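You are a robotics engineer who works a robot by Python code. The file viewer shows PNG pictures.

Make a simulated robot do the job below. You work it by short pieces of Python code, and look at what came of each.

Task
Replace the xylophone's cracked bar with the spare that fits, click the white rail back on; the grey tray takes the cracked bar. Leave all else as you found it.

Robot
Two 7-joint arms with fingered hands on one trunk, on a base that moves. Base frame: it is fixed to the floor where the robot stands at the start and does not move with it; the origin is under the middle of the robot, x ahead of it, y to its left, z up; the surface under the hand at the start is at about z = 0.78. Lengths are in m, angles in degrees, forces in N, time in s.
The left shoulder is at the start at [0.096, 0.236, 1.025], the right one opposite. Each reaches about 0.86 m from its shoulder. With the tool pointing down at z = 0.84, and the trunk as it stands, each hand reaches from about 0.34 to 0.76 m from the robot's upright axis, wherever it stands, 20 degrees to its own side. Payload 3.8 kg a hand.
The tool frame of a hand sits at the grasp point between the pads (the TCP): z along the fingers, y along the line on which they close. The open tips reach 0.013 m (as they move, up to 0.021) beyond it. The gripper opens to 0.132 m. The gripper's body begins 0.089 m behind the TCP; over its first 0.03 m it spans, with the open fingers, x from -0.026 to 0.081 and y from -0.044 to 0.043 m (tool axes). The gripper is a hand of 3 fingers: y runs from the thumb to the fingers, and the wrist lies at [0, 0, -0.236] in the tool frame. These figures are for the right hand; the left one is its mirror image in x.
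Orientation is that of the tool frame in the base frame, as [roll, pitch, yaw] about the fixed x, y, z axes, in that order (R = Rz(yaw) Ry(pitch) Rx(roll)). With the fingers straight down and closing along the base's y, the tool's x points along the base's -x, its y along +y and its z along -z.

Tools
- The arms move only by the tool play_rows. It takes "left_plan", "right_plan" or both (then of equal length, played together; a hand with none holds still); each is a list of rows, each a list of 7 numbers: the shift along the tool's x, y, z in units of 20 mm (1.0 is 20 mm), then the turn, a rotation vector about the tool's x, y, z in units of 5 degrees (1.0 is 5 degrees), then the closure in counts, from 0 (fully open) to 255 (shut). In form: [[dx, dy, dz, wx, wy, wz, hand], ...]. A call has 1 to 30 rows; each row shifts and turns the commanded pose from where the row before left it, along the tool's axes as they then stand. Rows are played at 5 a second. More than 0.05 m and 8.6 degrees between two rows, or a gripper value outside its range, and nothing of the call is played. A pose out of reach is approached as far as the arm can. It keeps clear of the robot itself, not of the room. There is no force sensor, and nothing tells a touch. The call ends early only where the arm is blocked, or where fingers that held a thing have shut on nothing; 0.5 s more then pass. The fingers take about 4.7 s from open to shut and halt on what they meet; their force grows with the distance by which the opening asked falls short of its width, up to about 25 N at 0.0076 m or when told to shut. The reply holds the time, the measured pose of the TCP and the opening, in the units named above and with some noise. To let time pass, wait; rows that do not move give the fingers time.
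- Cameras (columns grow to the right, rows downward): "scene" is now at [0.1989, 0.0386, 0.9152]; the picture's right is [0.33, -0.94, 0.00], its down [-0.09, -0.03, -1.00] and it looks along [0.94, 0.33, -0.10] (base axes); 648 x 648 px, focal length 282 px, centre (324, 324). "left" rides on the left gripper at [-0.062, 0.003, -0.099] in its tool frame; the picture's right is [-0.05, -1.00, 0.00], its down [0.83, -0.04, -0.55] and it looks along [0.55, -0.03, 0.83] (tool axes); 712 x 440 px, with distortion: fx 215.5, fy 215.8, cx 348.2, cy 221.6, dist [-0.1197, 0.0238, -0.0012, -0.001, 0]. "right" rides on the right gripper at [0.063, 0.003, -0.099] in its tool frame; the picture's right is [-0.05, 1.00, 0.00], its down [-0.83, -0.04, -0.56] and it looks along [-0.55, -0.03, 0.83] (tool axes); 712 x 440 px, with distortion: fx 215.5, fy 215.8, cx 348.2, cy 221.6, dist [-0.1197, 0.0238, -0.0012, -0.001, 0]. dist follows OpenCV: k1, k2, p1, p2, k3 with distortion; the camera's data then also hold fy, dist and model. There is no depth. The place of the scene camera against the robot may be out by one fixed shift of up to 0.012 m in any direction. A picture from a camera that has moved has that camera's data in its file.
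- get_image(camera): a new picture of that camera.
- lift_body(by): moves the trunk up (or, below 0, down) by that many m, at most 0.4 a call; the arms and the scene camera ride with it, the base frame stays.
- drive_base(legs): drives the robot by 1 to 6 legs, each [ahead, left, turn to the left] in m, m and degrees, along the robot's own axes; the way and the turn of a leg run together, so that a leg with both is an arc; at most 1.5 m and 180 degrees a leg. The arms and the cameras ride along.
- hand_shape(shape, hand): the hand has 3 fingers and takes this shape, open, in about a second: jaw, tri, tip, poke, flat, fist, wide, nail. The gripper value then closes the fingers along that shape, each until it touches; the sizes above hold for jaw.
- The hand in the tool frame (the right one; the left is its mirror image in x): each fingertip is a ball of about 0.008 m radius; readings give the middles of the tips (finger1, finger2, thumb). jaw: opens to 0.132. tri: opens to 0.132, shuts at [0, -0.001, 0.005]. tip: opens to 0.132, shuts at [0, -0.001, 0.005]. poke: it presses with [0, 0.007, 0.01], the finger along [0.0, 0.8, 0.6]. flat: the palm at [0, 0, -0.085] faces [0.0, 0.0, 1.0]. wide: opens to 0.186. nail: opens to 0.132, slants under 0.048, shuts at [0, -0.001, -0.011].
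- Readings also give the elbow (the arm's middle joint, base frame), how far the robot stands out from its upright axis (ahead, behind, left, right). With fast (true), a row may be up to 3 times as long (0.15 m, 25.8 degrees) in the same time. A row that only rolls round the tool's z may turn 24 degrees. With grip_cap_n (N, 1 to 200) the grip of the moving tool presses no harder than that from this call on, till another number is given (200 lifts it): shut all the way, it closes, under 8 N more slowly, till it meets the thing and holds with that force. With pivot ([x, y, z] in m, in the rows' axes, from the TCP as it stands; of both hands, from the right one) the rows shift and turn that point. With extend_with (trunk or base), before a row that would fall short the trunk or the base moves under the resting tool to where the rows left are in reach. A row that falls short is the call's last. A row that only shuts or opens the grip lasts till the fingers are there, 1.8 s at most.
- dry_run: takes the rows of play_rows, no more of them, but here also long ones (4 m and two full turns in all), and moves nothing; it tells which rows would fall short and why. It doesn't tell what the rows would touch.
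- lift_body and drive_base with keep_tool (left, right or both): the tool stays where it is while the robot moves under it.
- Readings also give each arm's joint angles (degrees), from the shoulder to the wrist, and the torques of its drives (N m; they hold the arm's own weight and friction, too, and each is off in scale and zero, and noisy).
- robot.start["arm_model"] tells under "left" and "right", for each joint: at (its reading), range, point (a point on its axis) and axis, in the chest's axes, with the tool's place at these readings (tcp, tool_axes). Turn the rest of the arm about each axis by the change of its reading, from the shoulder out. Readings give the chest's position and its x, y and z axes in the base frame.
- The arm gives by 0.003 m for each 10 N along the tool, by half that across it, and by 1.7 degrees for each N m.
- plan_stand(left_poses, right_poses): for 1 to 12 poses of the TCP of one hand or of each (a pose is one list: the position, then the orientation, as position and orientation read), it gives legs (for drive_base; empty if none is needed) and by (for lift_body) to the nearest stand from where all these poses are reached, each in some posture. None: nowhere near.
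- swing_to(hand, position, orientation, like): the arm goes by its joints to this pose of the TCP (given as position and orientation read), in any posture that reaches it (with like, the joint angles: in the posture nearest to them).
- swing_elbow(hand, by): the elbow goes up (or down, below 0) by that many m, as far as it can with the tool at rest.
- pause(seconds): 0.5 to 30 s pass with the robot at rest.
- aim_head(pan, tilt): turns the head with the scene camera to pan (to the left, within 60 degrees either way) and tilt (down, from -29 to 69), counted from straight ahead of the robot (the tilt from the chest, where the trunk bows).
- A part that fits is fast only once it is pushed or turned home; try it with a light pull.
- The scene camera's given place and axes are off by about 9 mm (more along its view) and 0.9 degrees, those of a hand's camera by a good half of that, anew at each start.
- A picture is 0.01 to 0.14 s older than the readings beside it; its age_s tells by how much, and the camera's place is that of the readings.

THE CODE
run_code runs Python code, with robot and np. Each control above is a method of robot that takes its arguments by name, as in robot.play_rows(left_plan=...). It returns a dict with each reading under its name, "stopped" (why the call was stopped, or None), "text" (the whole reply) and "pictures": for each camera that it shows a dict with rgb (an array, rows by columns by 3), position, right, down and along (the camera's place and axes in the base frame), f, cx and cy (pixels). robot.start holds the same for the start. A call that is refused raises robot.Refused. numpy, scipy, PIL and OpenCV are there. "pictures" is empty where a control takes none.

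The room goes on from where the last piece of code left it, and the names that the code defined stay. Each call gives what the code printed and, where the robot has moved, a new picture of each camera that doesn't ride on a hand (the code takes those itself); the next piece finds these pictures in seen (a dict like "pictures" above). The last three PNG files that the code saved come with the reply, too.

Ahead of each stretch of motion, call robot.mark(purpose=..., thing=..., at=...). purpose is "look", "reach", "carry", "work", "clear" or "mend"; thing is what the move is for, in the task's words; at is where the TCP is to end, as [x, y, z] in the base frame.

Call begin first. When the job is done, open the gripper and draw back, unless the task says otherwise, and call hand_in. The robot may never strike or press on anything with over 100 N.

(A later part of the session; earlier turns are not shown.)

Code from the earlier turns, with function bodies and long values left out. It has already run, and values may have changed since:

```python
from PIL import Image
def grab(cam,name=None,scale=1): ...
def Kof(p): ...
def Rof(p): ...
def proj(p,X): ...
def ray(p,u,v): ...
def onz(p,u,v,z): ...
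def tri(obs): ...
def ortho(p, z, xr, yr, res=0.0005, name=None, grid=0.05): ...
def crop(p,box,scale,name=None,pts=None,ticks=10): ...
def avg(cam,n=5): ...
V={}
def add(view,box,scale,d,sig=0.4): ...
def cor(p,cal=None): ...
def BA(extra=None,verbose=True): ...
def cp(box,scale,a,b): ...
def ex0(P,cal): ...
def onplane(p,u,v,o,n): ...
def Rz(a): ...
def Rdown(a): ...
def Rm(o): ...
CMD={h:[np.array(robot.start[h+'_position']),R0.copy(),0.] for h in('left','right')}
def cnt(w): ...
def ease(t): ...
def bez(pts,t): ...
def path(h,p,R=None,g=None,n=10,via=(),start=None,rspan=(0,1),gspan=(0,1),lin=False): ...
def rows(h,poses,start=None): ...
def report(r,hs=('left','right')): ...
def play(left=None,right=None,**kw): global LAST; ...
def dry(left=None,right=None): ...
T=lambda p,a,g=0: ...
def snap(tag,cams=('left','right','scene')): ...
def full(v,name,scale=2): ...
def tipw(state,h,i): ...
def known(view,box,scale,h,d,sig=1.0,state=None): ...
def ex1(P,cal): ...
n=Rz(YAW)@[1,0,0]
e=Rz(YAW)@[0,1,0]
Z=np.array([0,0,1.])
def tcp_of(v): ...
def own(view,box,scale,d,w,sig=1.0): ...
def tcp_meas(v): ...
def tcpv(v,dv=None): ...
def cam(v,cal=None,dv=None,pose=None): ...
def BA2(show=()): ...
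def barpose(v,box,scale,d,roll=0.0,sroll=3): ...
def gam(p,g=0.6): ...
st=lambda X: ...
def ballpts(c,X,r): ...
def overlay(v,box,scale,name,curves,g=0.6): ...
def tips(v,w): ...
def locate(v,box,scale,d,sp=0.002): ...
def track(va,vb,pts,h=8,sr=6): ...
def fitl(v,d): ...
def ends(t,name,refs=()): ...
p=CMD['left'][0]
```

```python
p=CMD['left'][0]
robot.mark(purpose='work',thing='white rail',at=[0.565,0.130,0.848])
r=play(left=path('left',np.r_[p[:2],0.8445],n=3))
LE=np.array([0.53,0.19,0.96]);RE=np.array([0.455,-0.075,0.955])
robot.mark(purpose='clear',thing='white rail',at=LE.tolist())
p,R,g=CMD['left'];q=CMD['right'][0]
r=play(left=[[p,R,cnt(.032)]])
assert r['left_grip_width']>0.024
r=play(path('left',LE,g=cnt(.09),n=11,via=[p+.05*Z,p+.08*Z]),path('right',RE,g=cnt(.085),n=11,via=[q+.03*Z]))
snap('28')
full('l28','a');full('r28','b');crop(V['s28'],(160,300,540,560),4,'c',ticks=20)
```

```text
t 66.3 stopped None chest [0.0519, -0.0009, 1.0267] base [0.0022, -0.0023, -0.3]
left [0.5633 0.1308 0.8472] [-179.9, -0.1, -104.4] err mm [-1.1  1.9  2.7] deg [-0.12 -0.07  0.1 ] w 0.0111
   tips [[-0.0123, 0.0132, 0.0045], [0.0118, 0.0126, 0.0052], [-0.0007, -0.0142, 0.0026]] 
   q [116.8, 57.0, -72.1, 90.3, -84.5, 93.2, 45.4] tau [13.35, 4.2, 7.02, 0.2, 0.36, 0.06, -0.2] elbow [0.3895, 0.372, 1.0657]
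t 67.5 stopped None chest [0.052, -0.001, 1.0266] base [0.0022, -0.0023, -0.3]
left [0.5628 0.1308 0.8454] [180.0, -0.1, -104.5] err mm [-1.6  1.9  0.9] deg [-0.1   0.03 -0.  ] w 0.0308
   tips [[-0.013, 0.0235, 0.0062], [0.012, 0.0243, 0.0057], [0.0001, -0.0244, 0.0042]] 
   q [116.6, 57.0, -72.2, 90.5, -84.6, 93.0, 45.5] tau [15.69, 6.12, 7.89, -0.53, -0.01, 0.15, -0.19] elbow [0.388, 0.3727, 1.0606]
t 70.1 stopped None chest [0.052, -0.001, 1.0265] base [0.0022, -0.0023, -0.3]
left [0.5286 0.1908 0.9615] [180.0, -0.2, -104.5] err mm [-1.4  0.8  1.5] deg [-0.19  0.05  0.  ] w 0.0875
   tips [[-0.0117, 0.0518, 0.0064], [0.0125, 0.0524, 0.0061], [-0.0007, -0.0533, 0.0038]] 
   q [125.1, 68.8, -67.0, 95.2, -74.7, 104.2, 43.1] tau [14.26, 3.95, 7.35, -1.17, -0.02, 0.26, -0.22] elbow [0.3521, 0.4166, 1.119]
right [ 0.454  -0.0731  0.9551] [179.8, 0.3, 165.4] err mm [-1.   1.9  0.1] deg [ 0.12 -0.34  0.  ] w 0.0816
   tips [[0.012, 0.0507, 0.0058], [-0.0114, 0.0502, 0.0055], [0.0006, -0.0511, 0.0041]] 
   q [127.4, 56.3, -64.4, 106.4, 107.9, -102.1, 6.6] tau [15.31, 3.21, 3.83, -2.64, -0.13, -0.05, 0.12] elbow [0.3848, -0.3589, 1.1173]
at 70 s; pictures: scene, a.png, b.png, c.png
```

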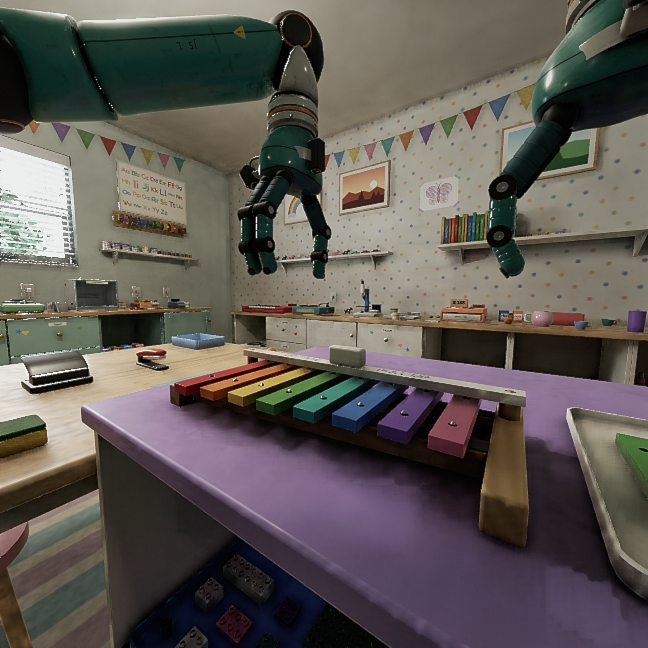

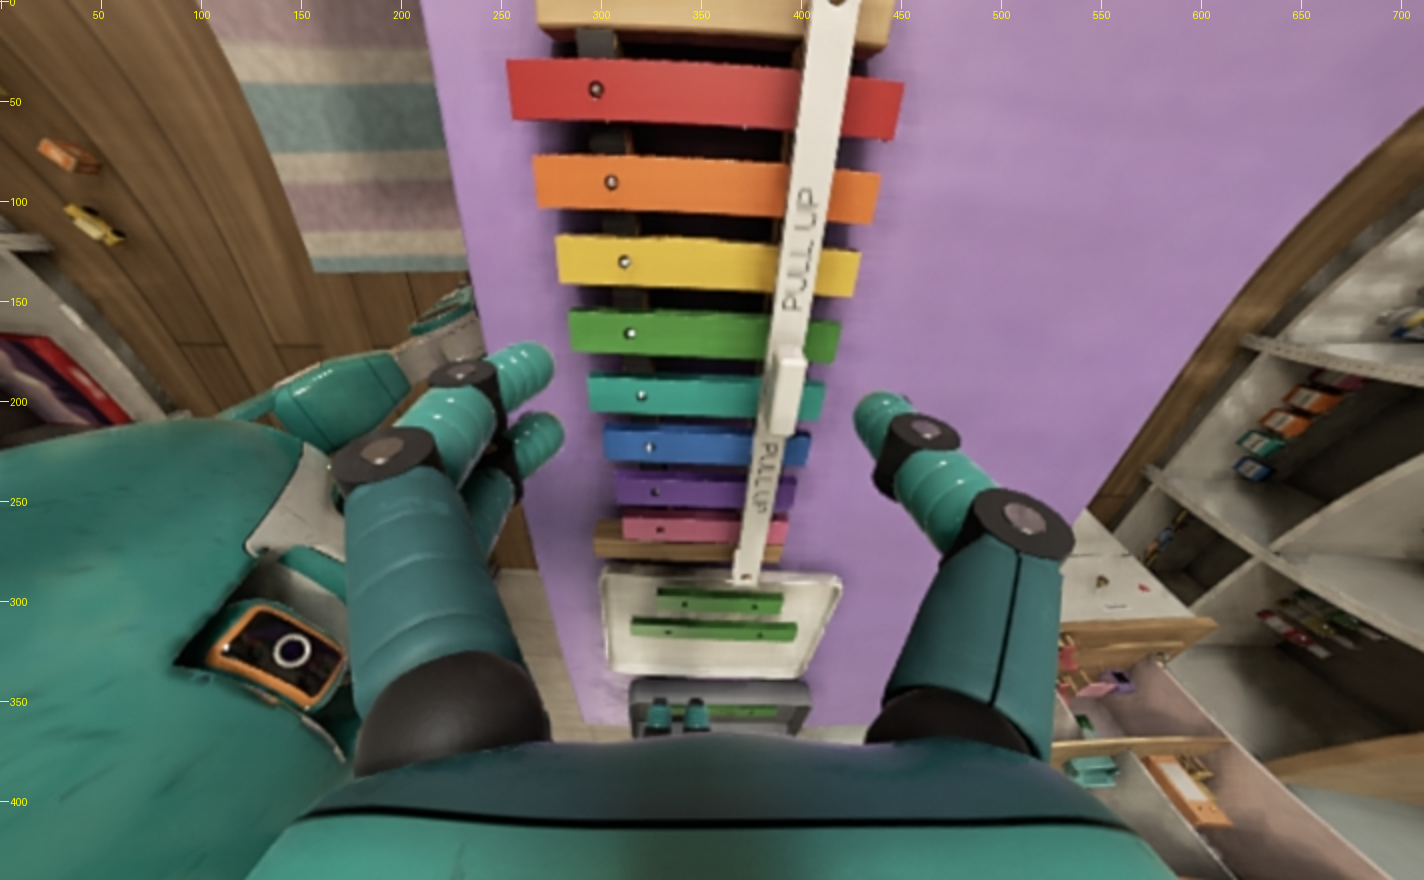

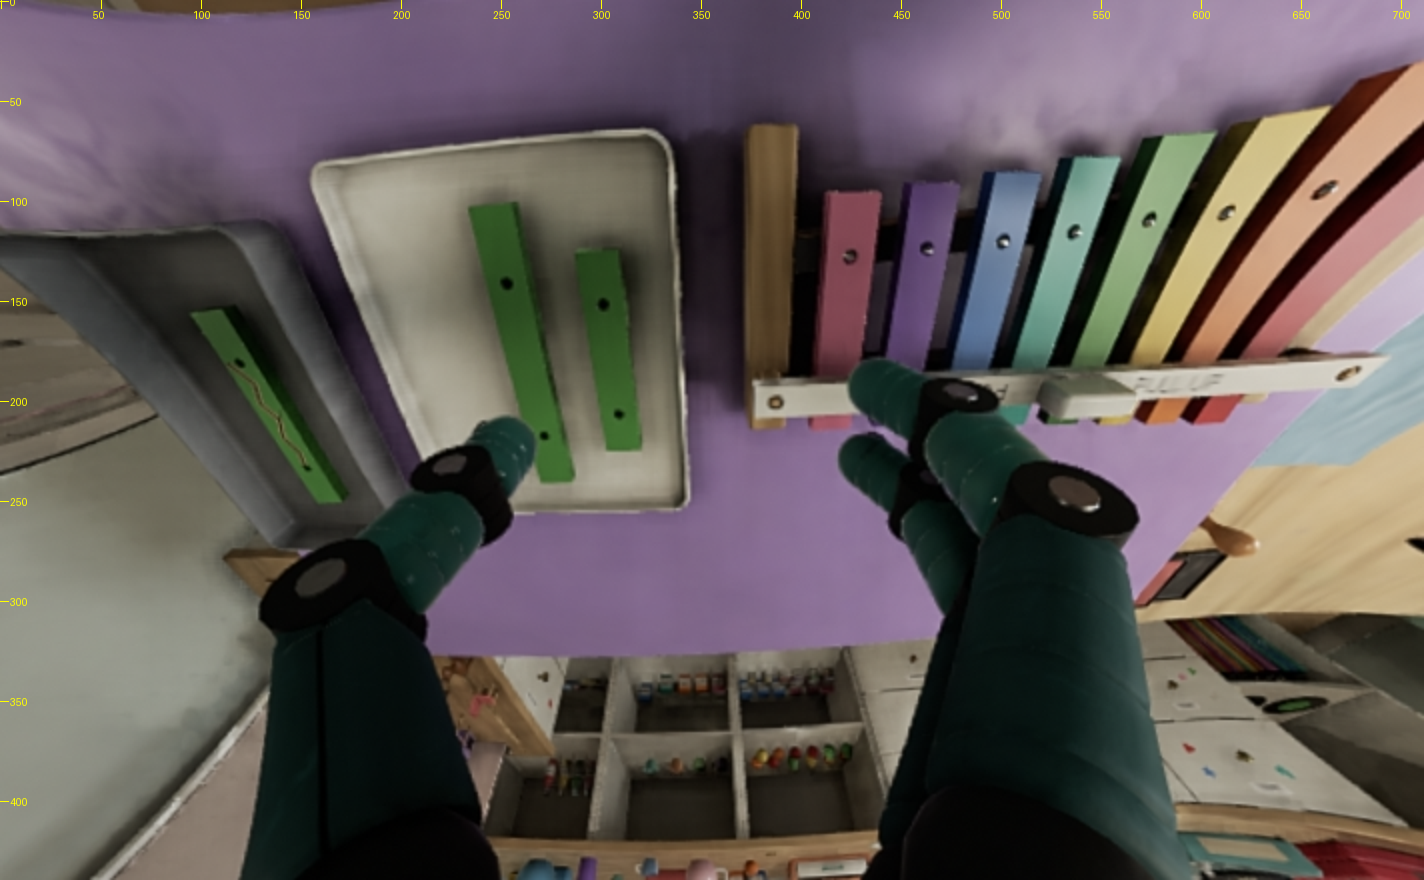

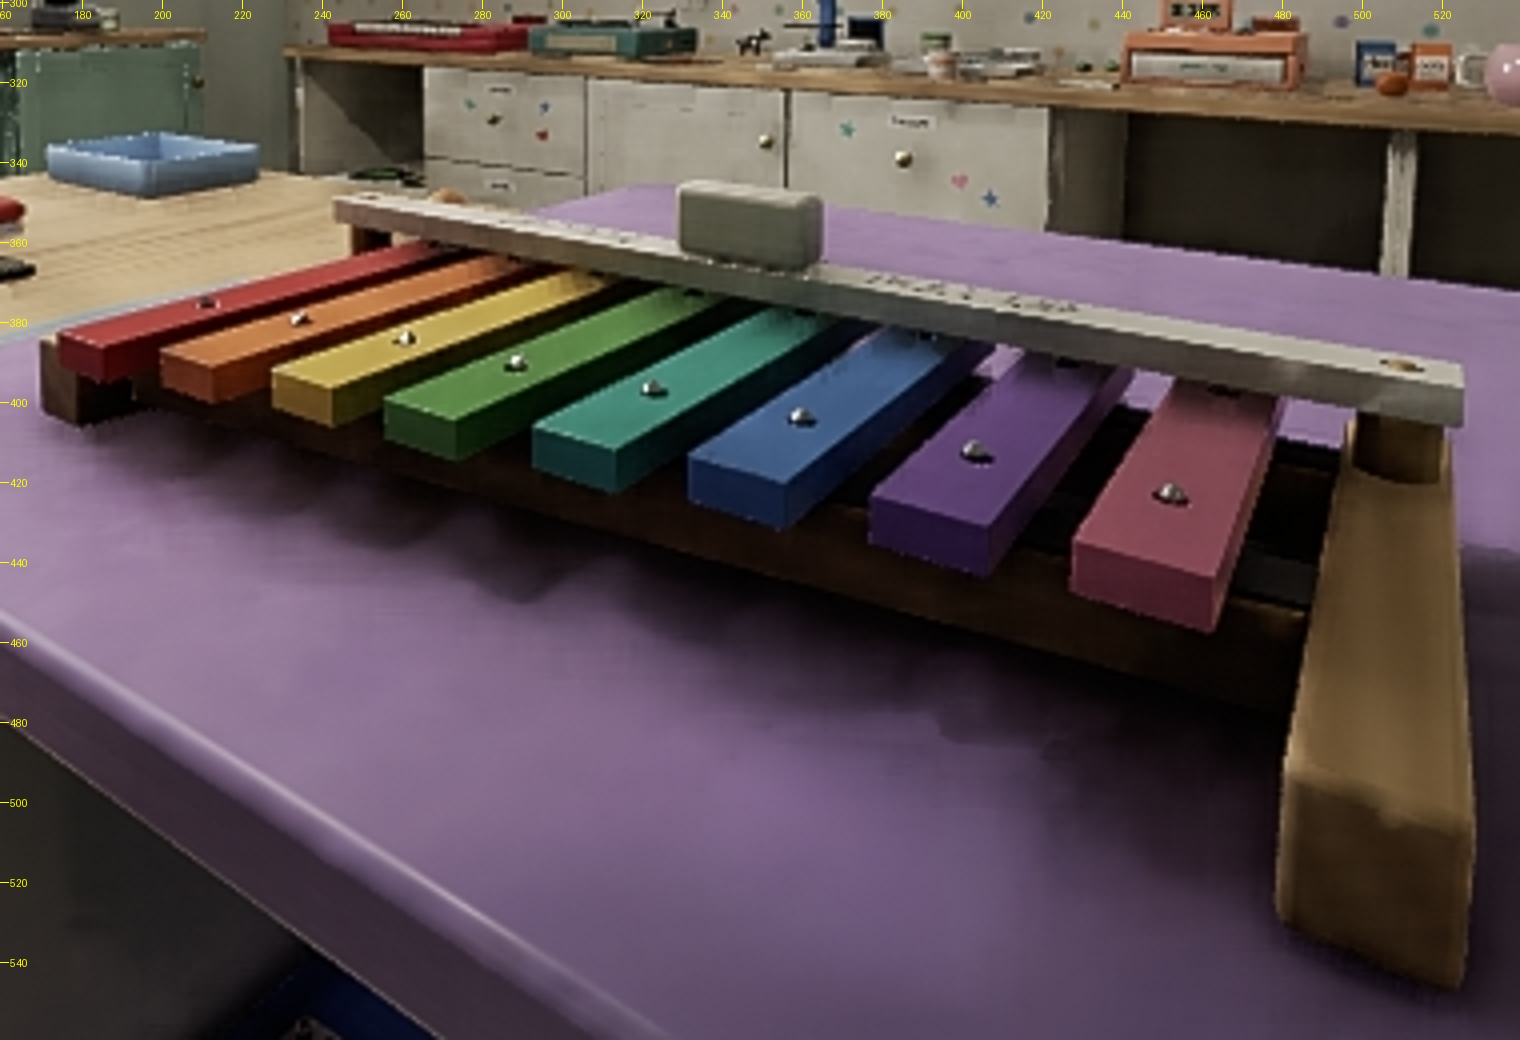

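Request:
hand_in()

```text
Handed in.
```

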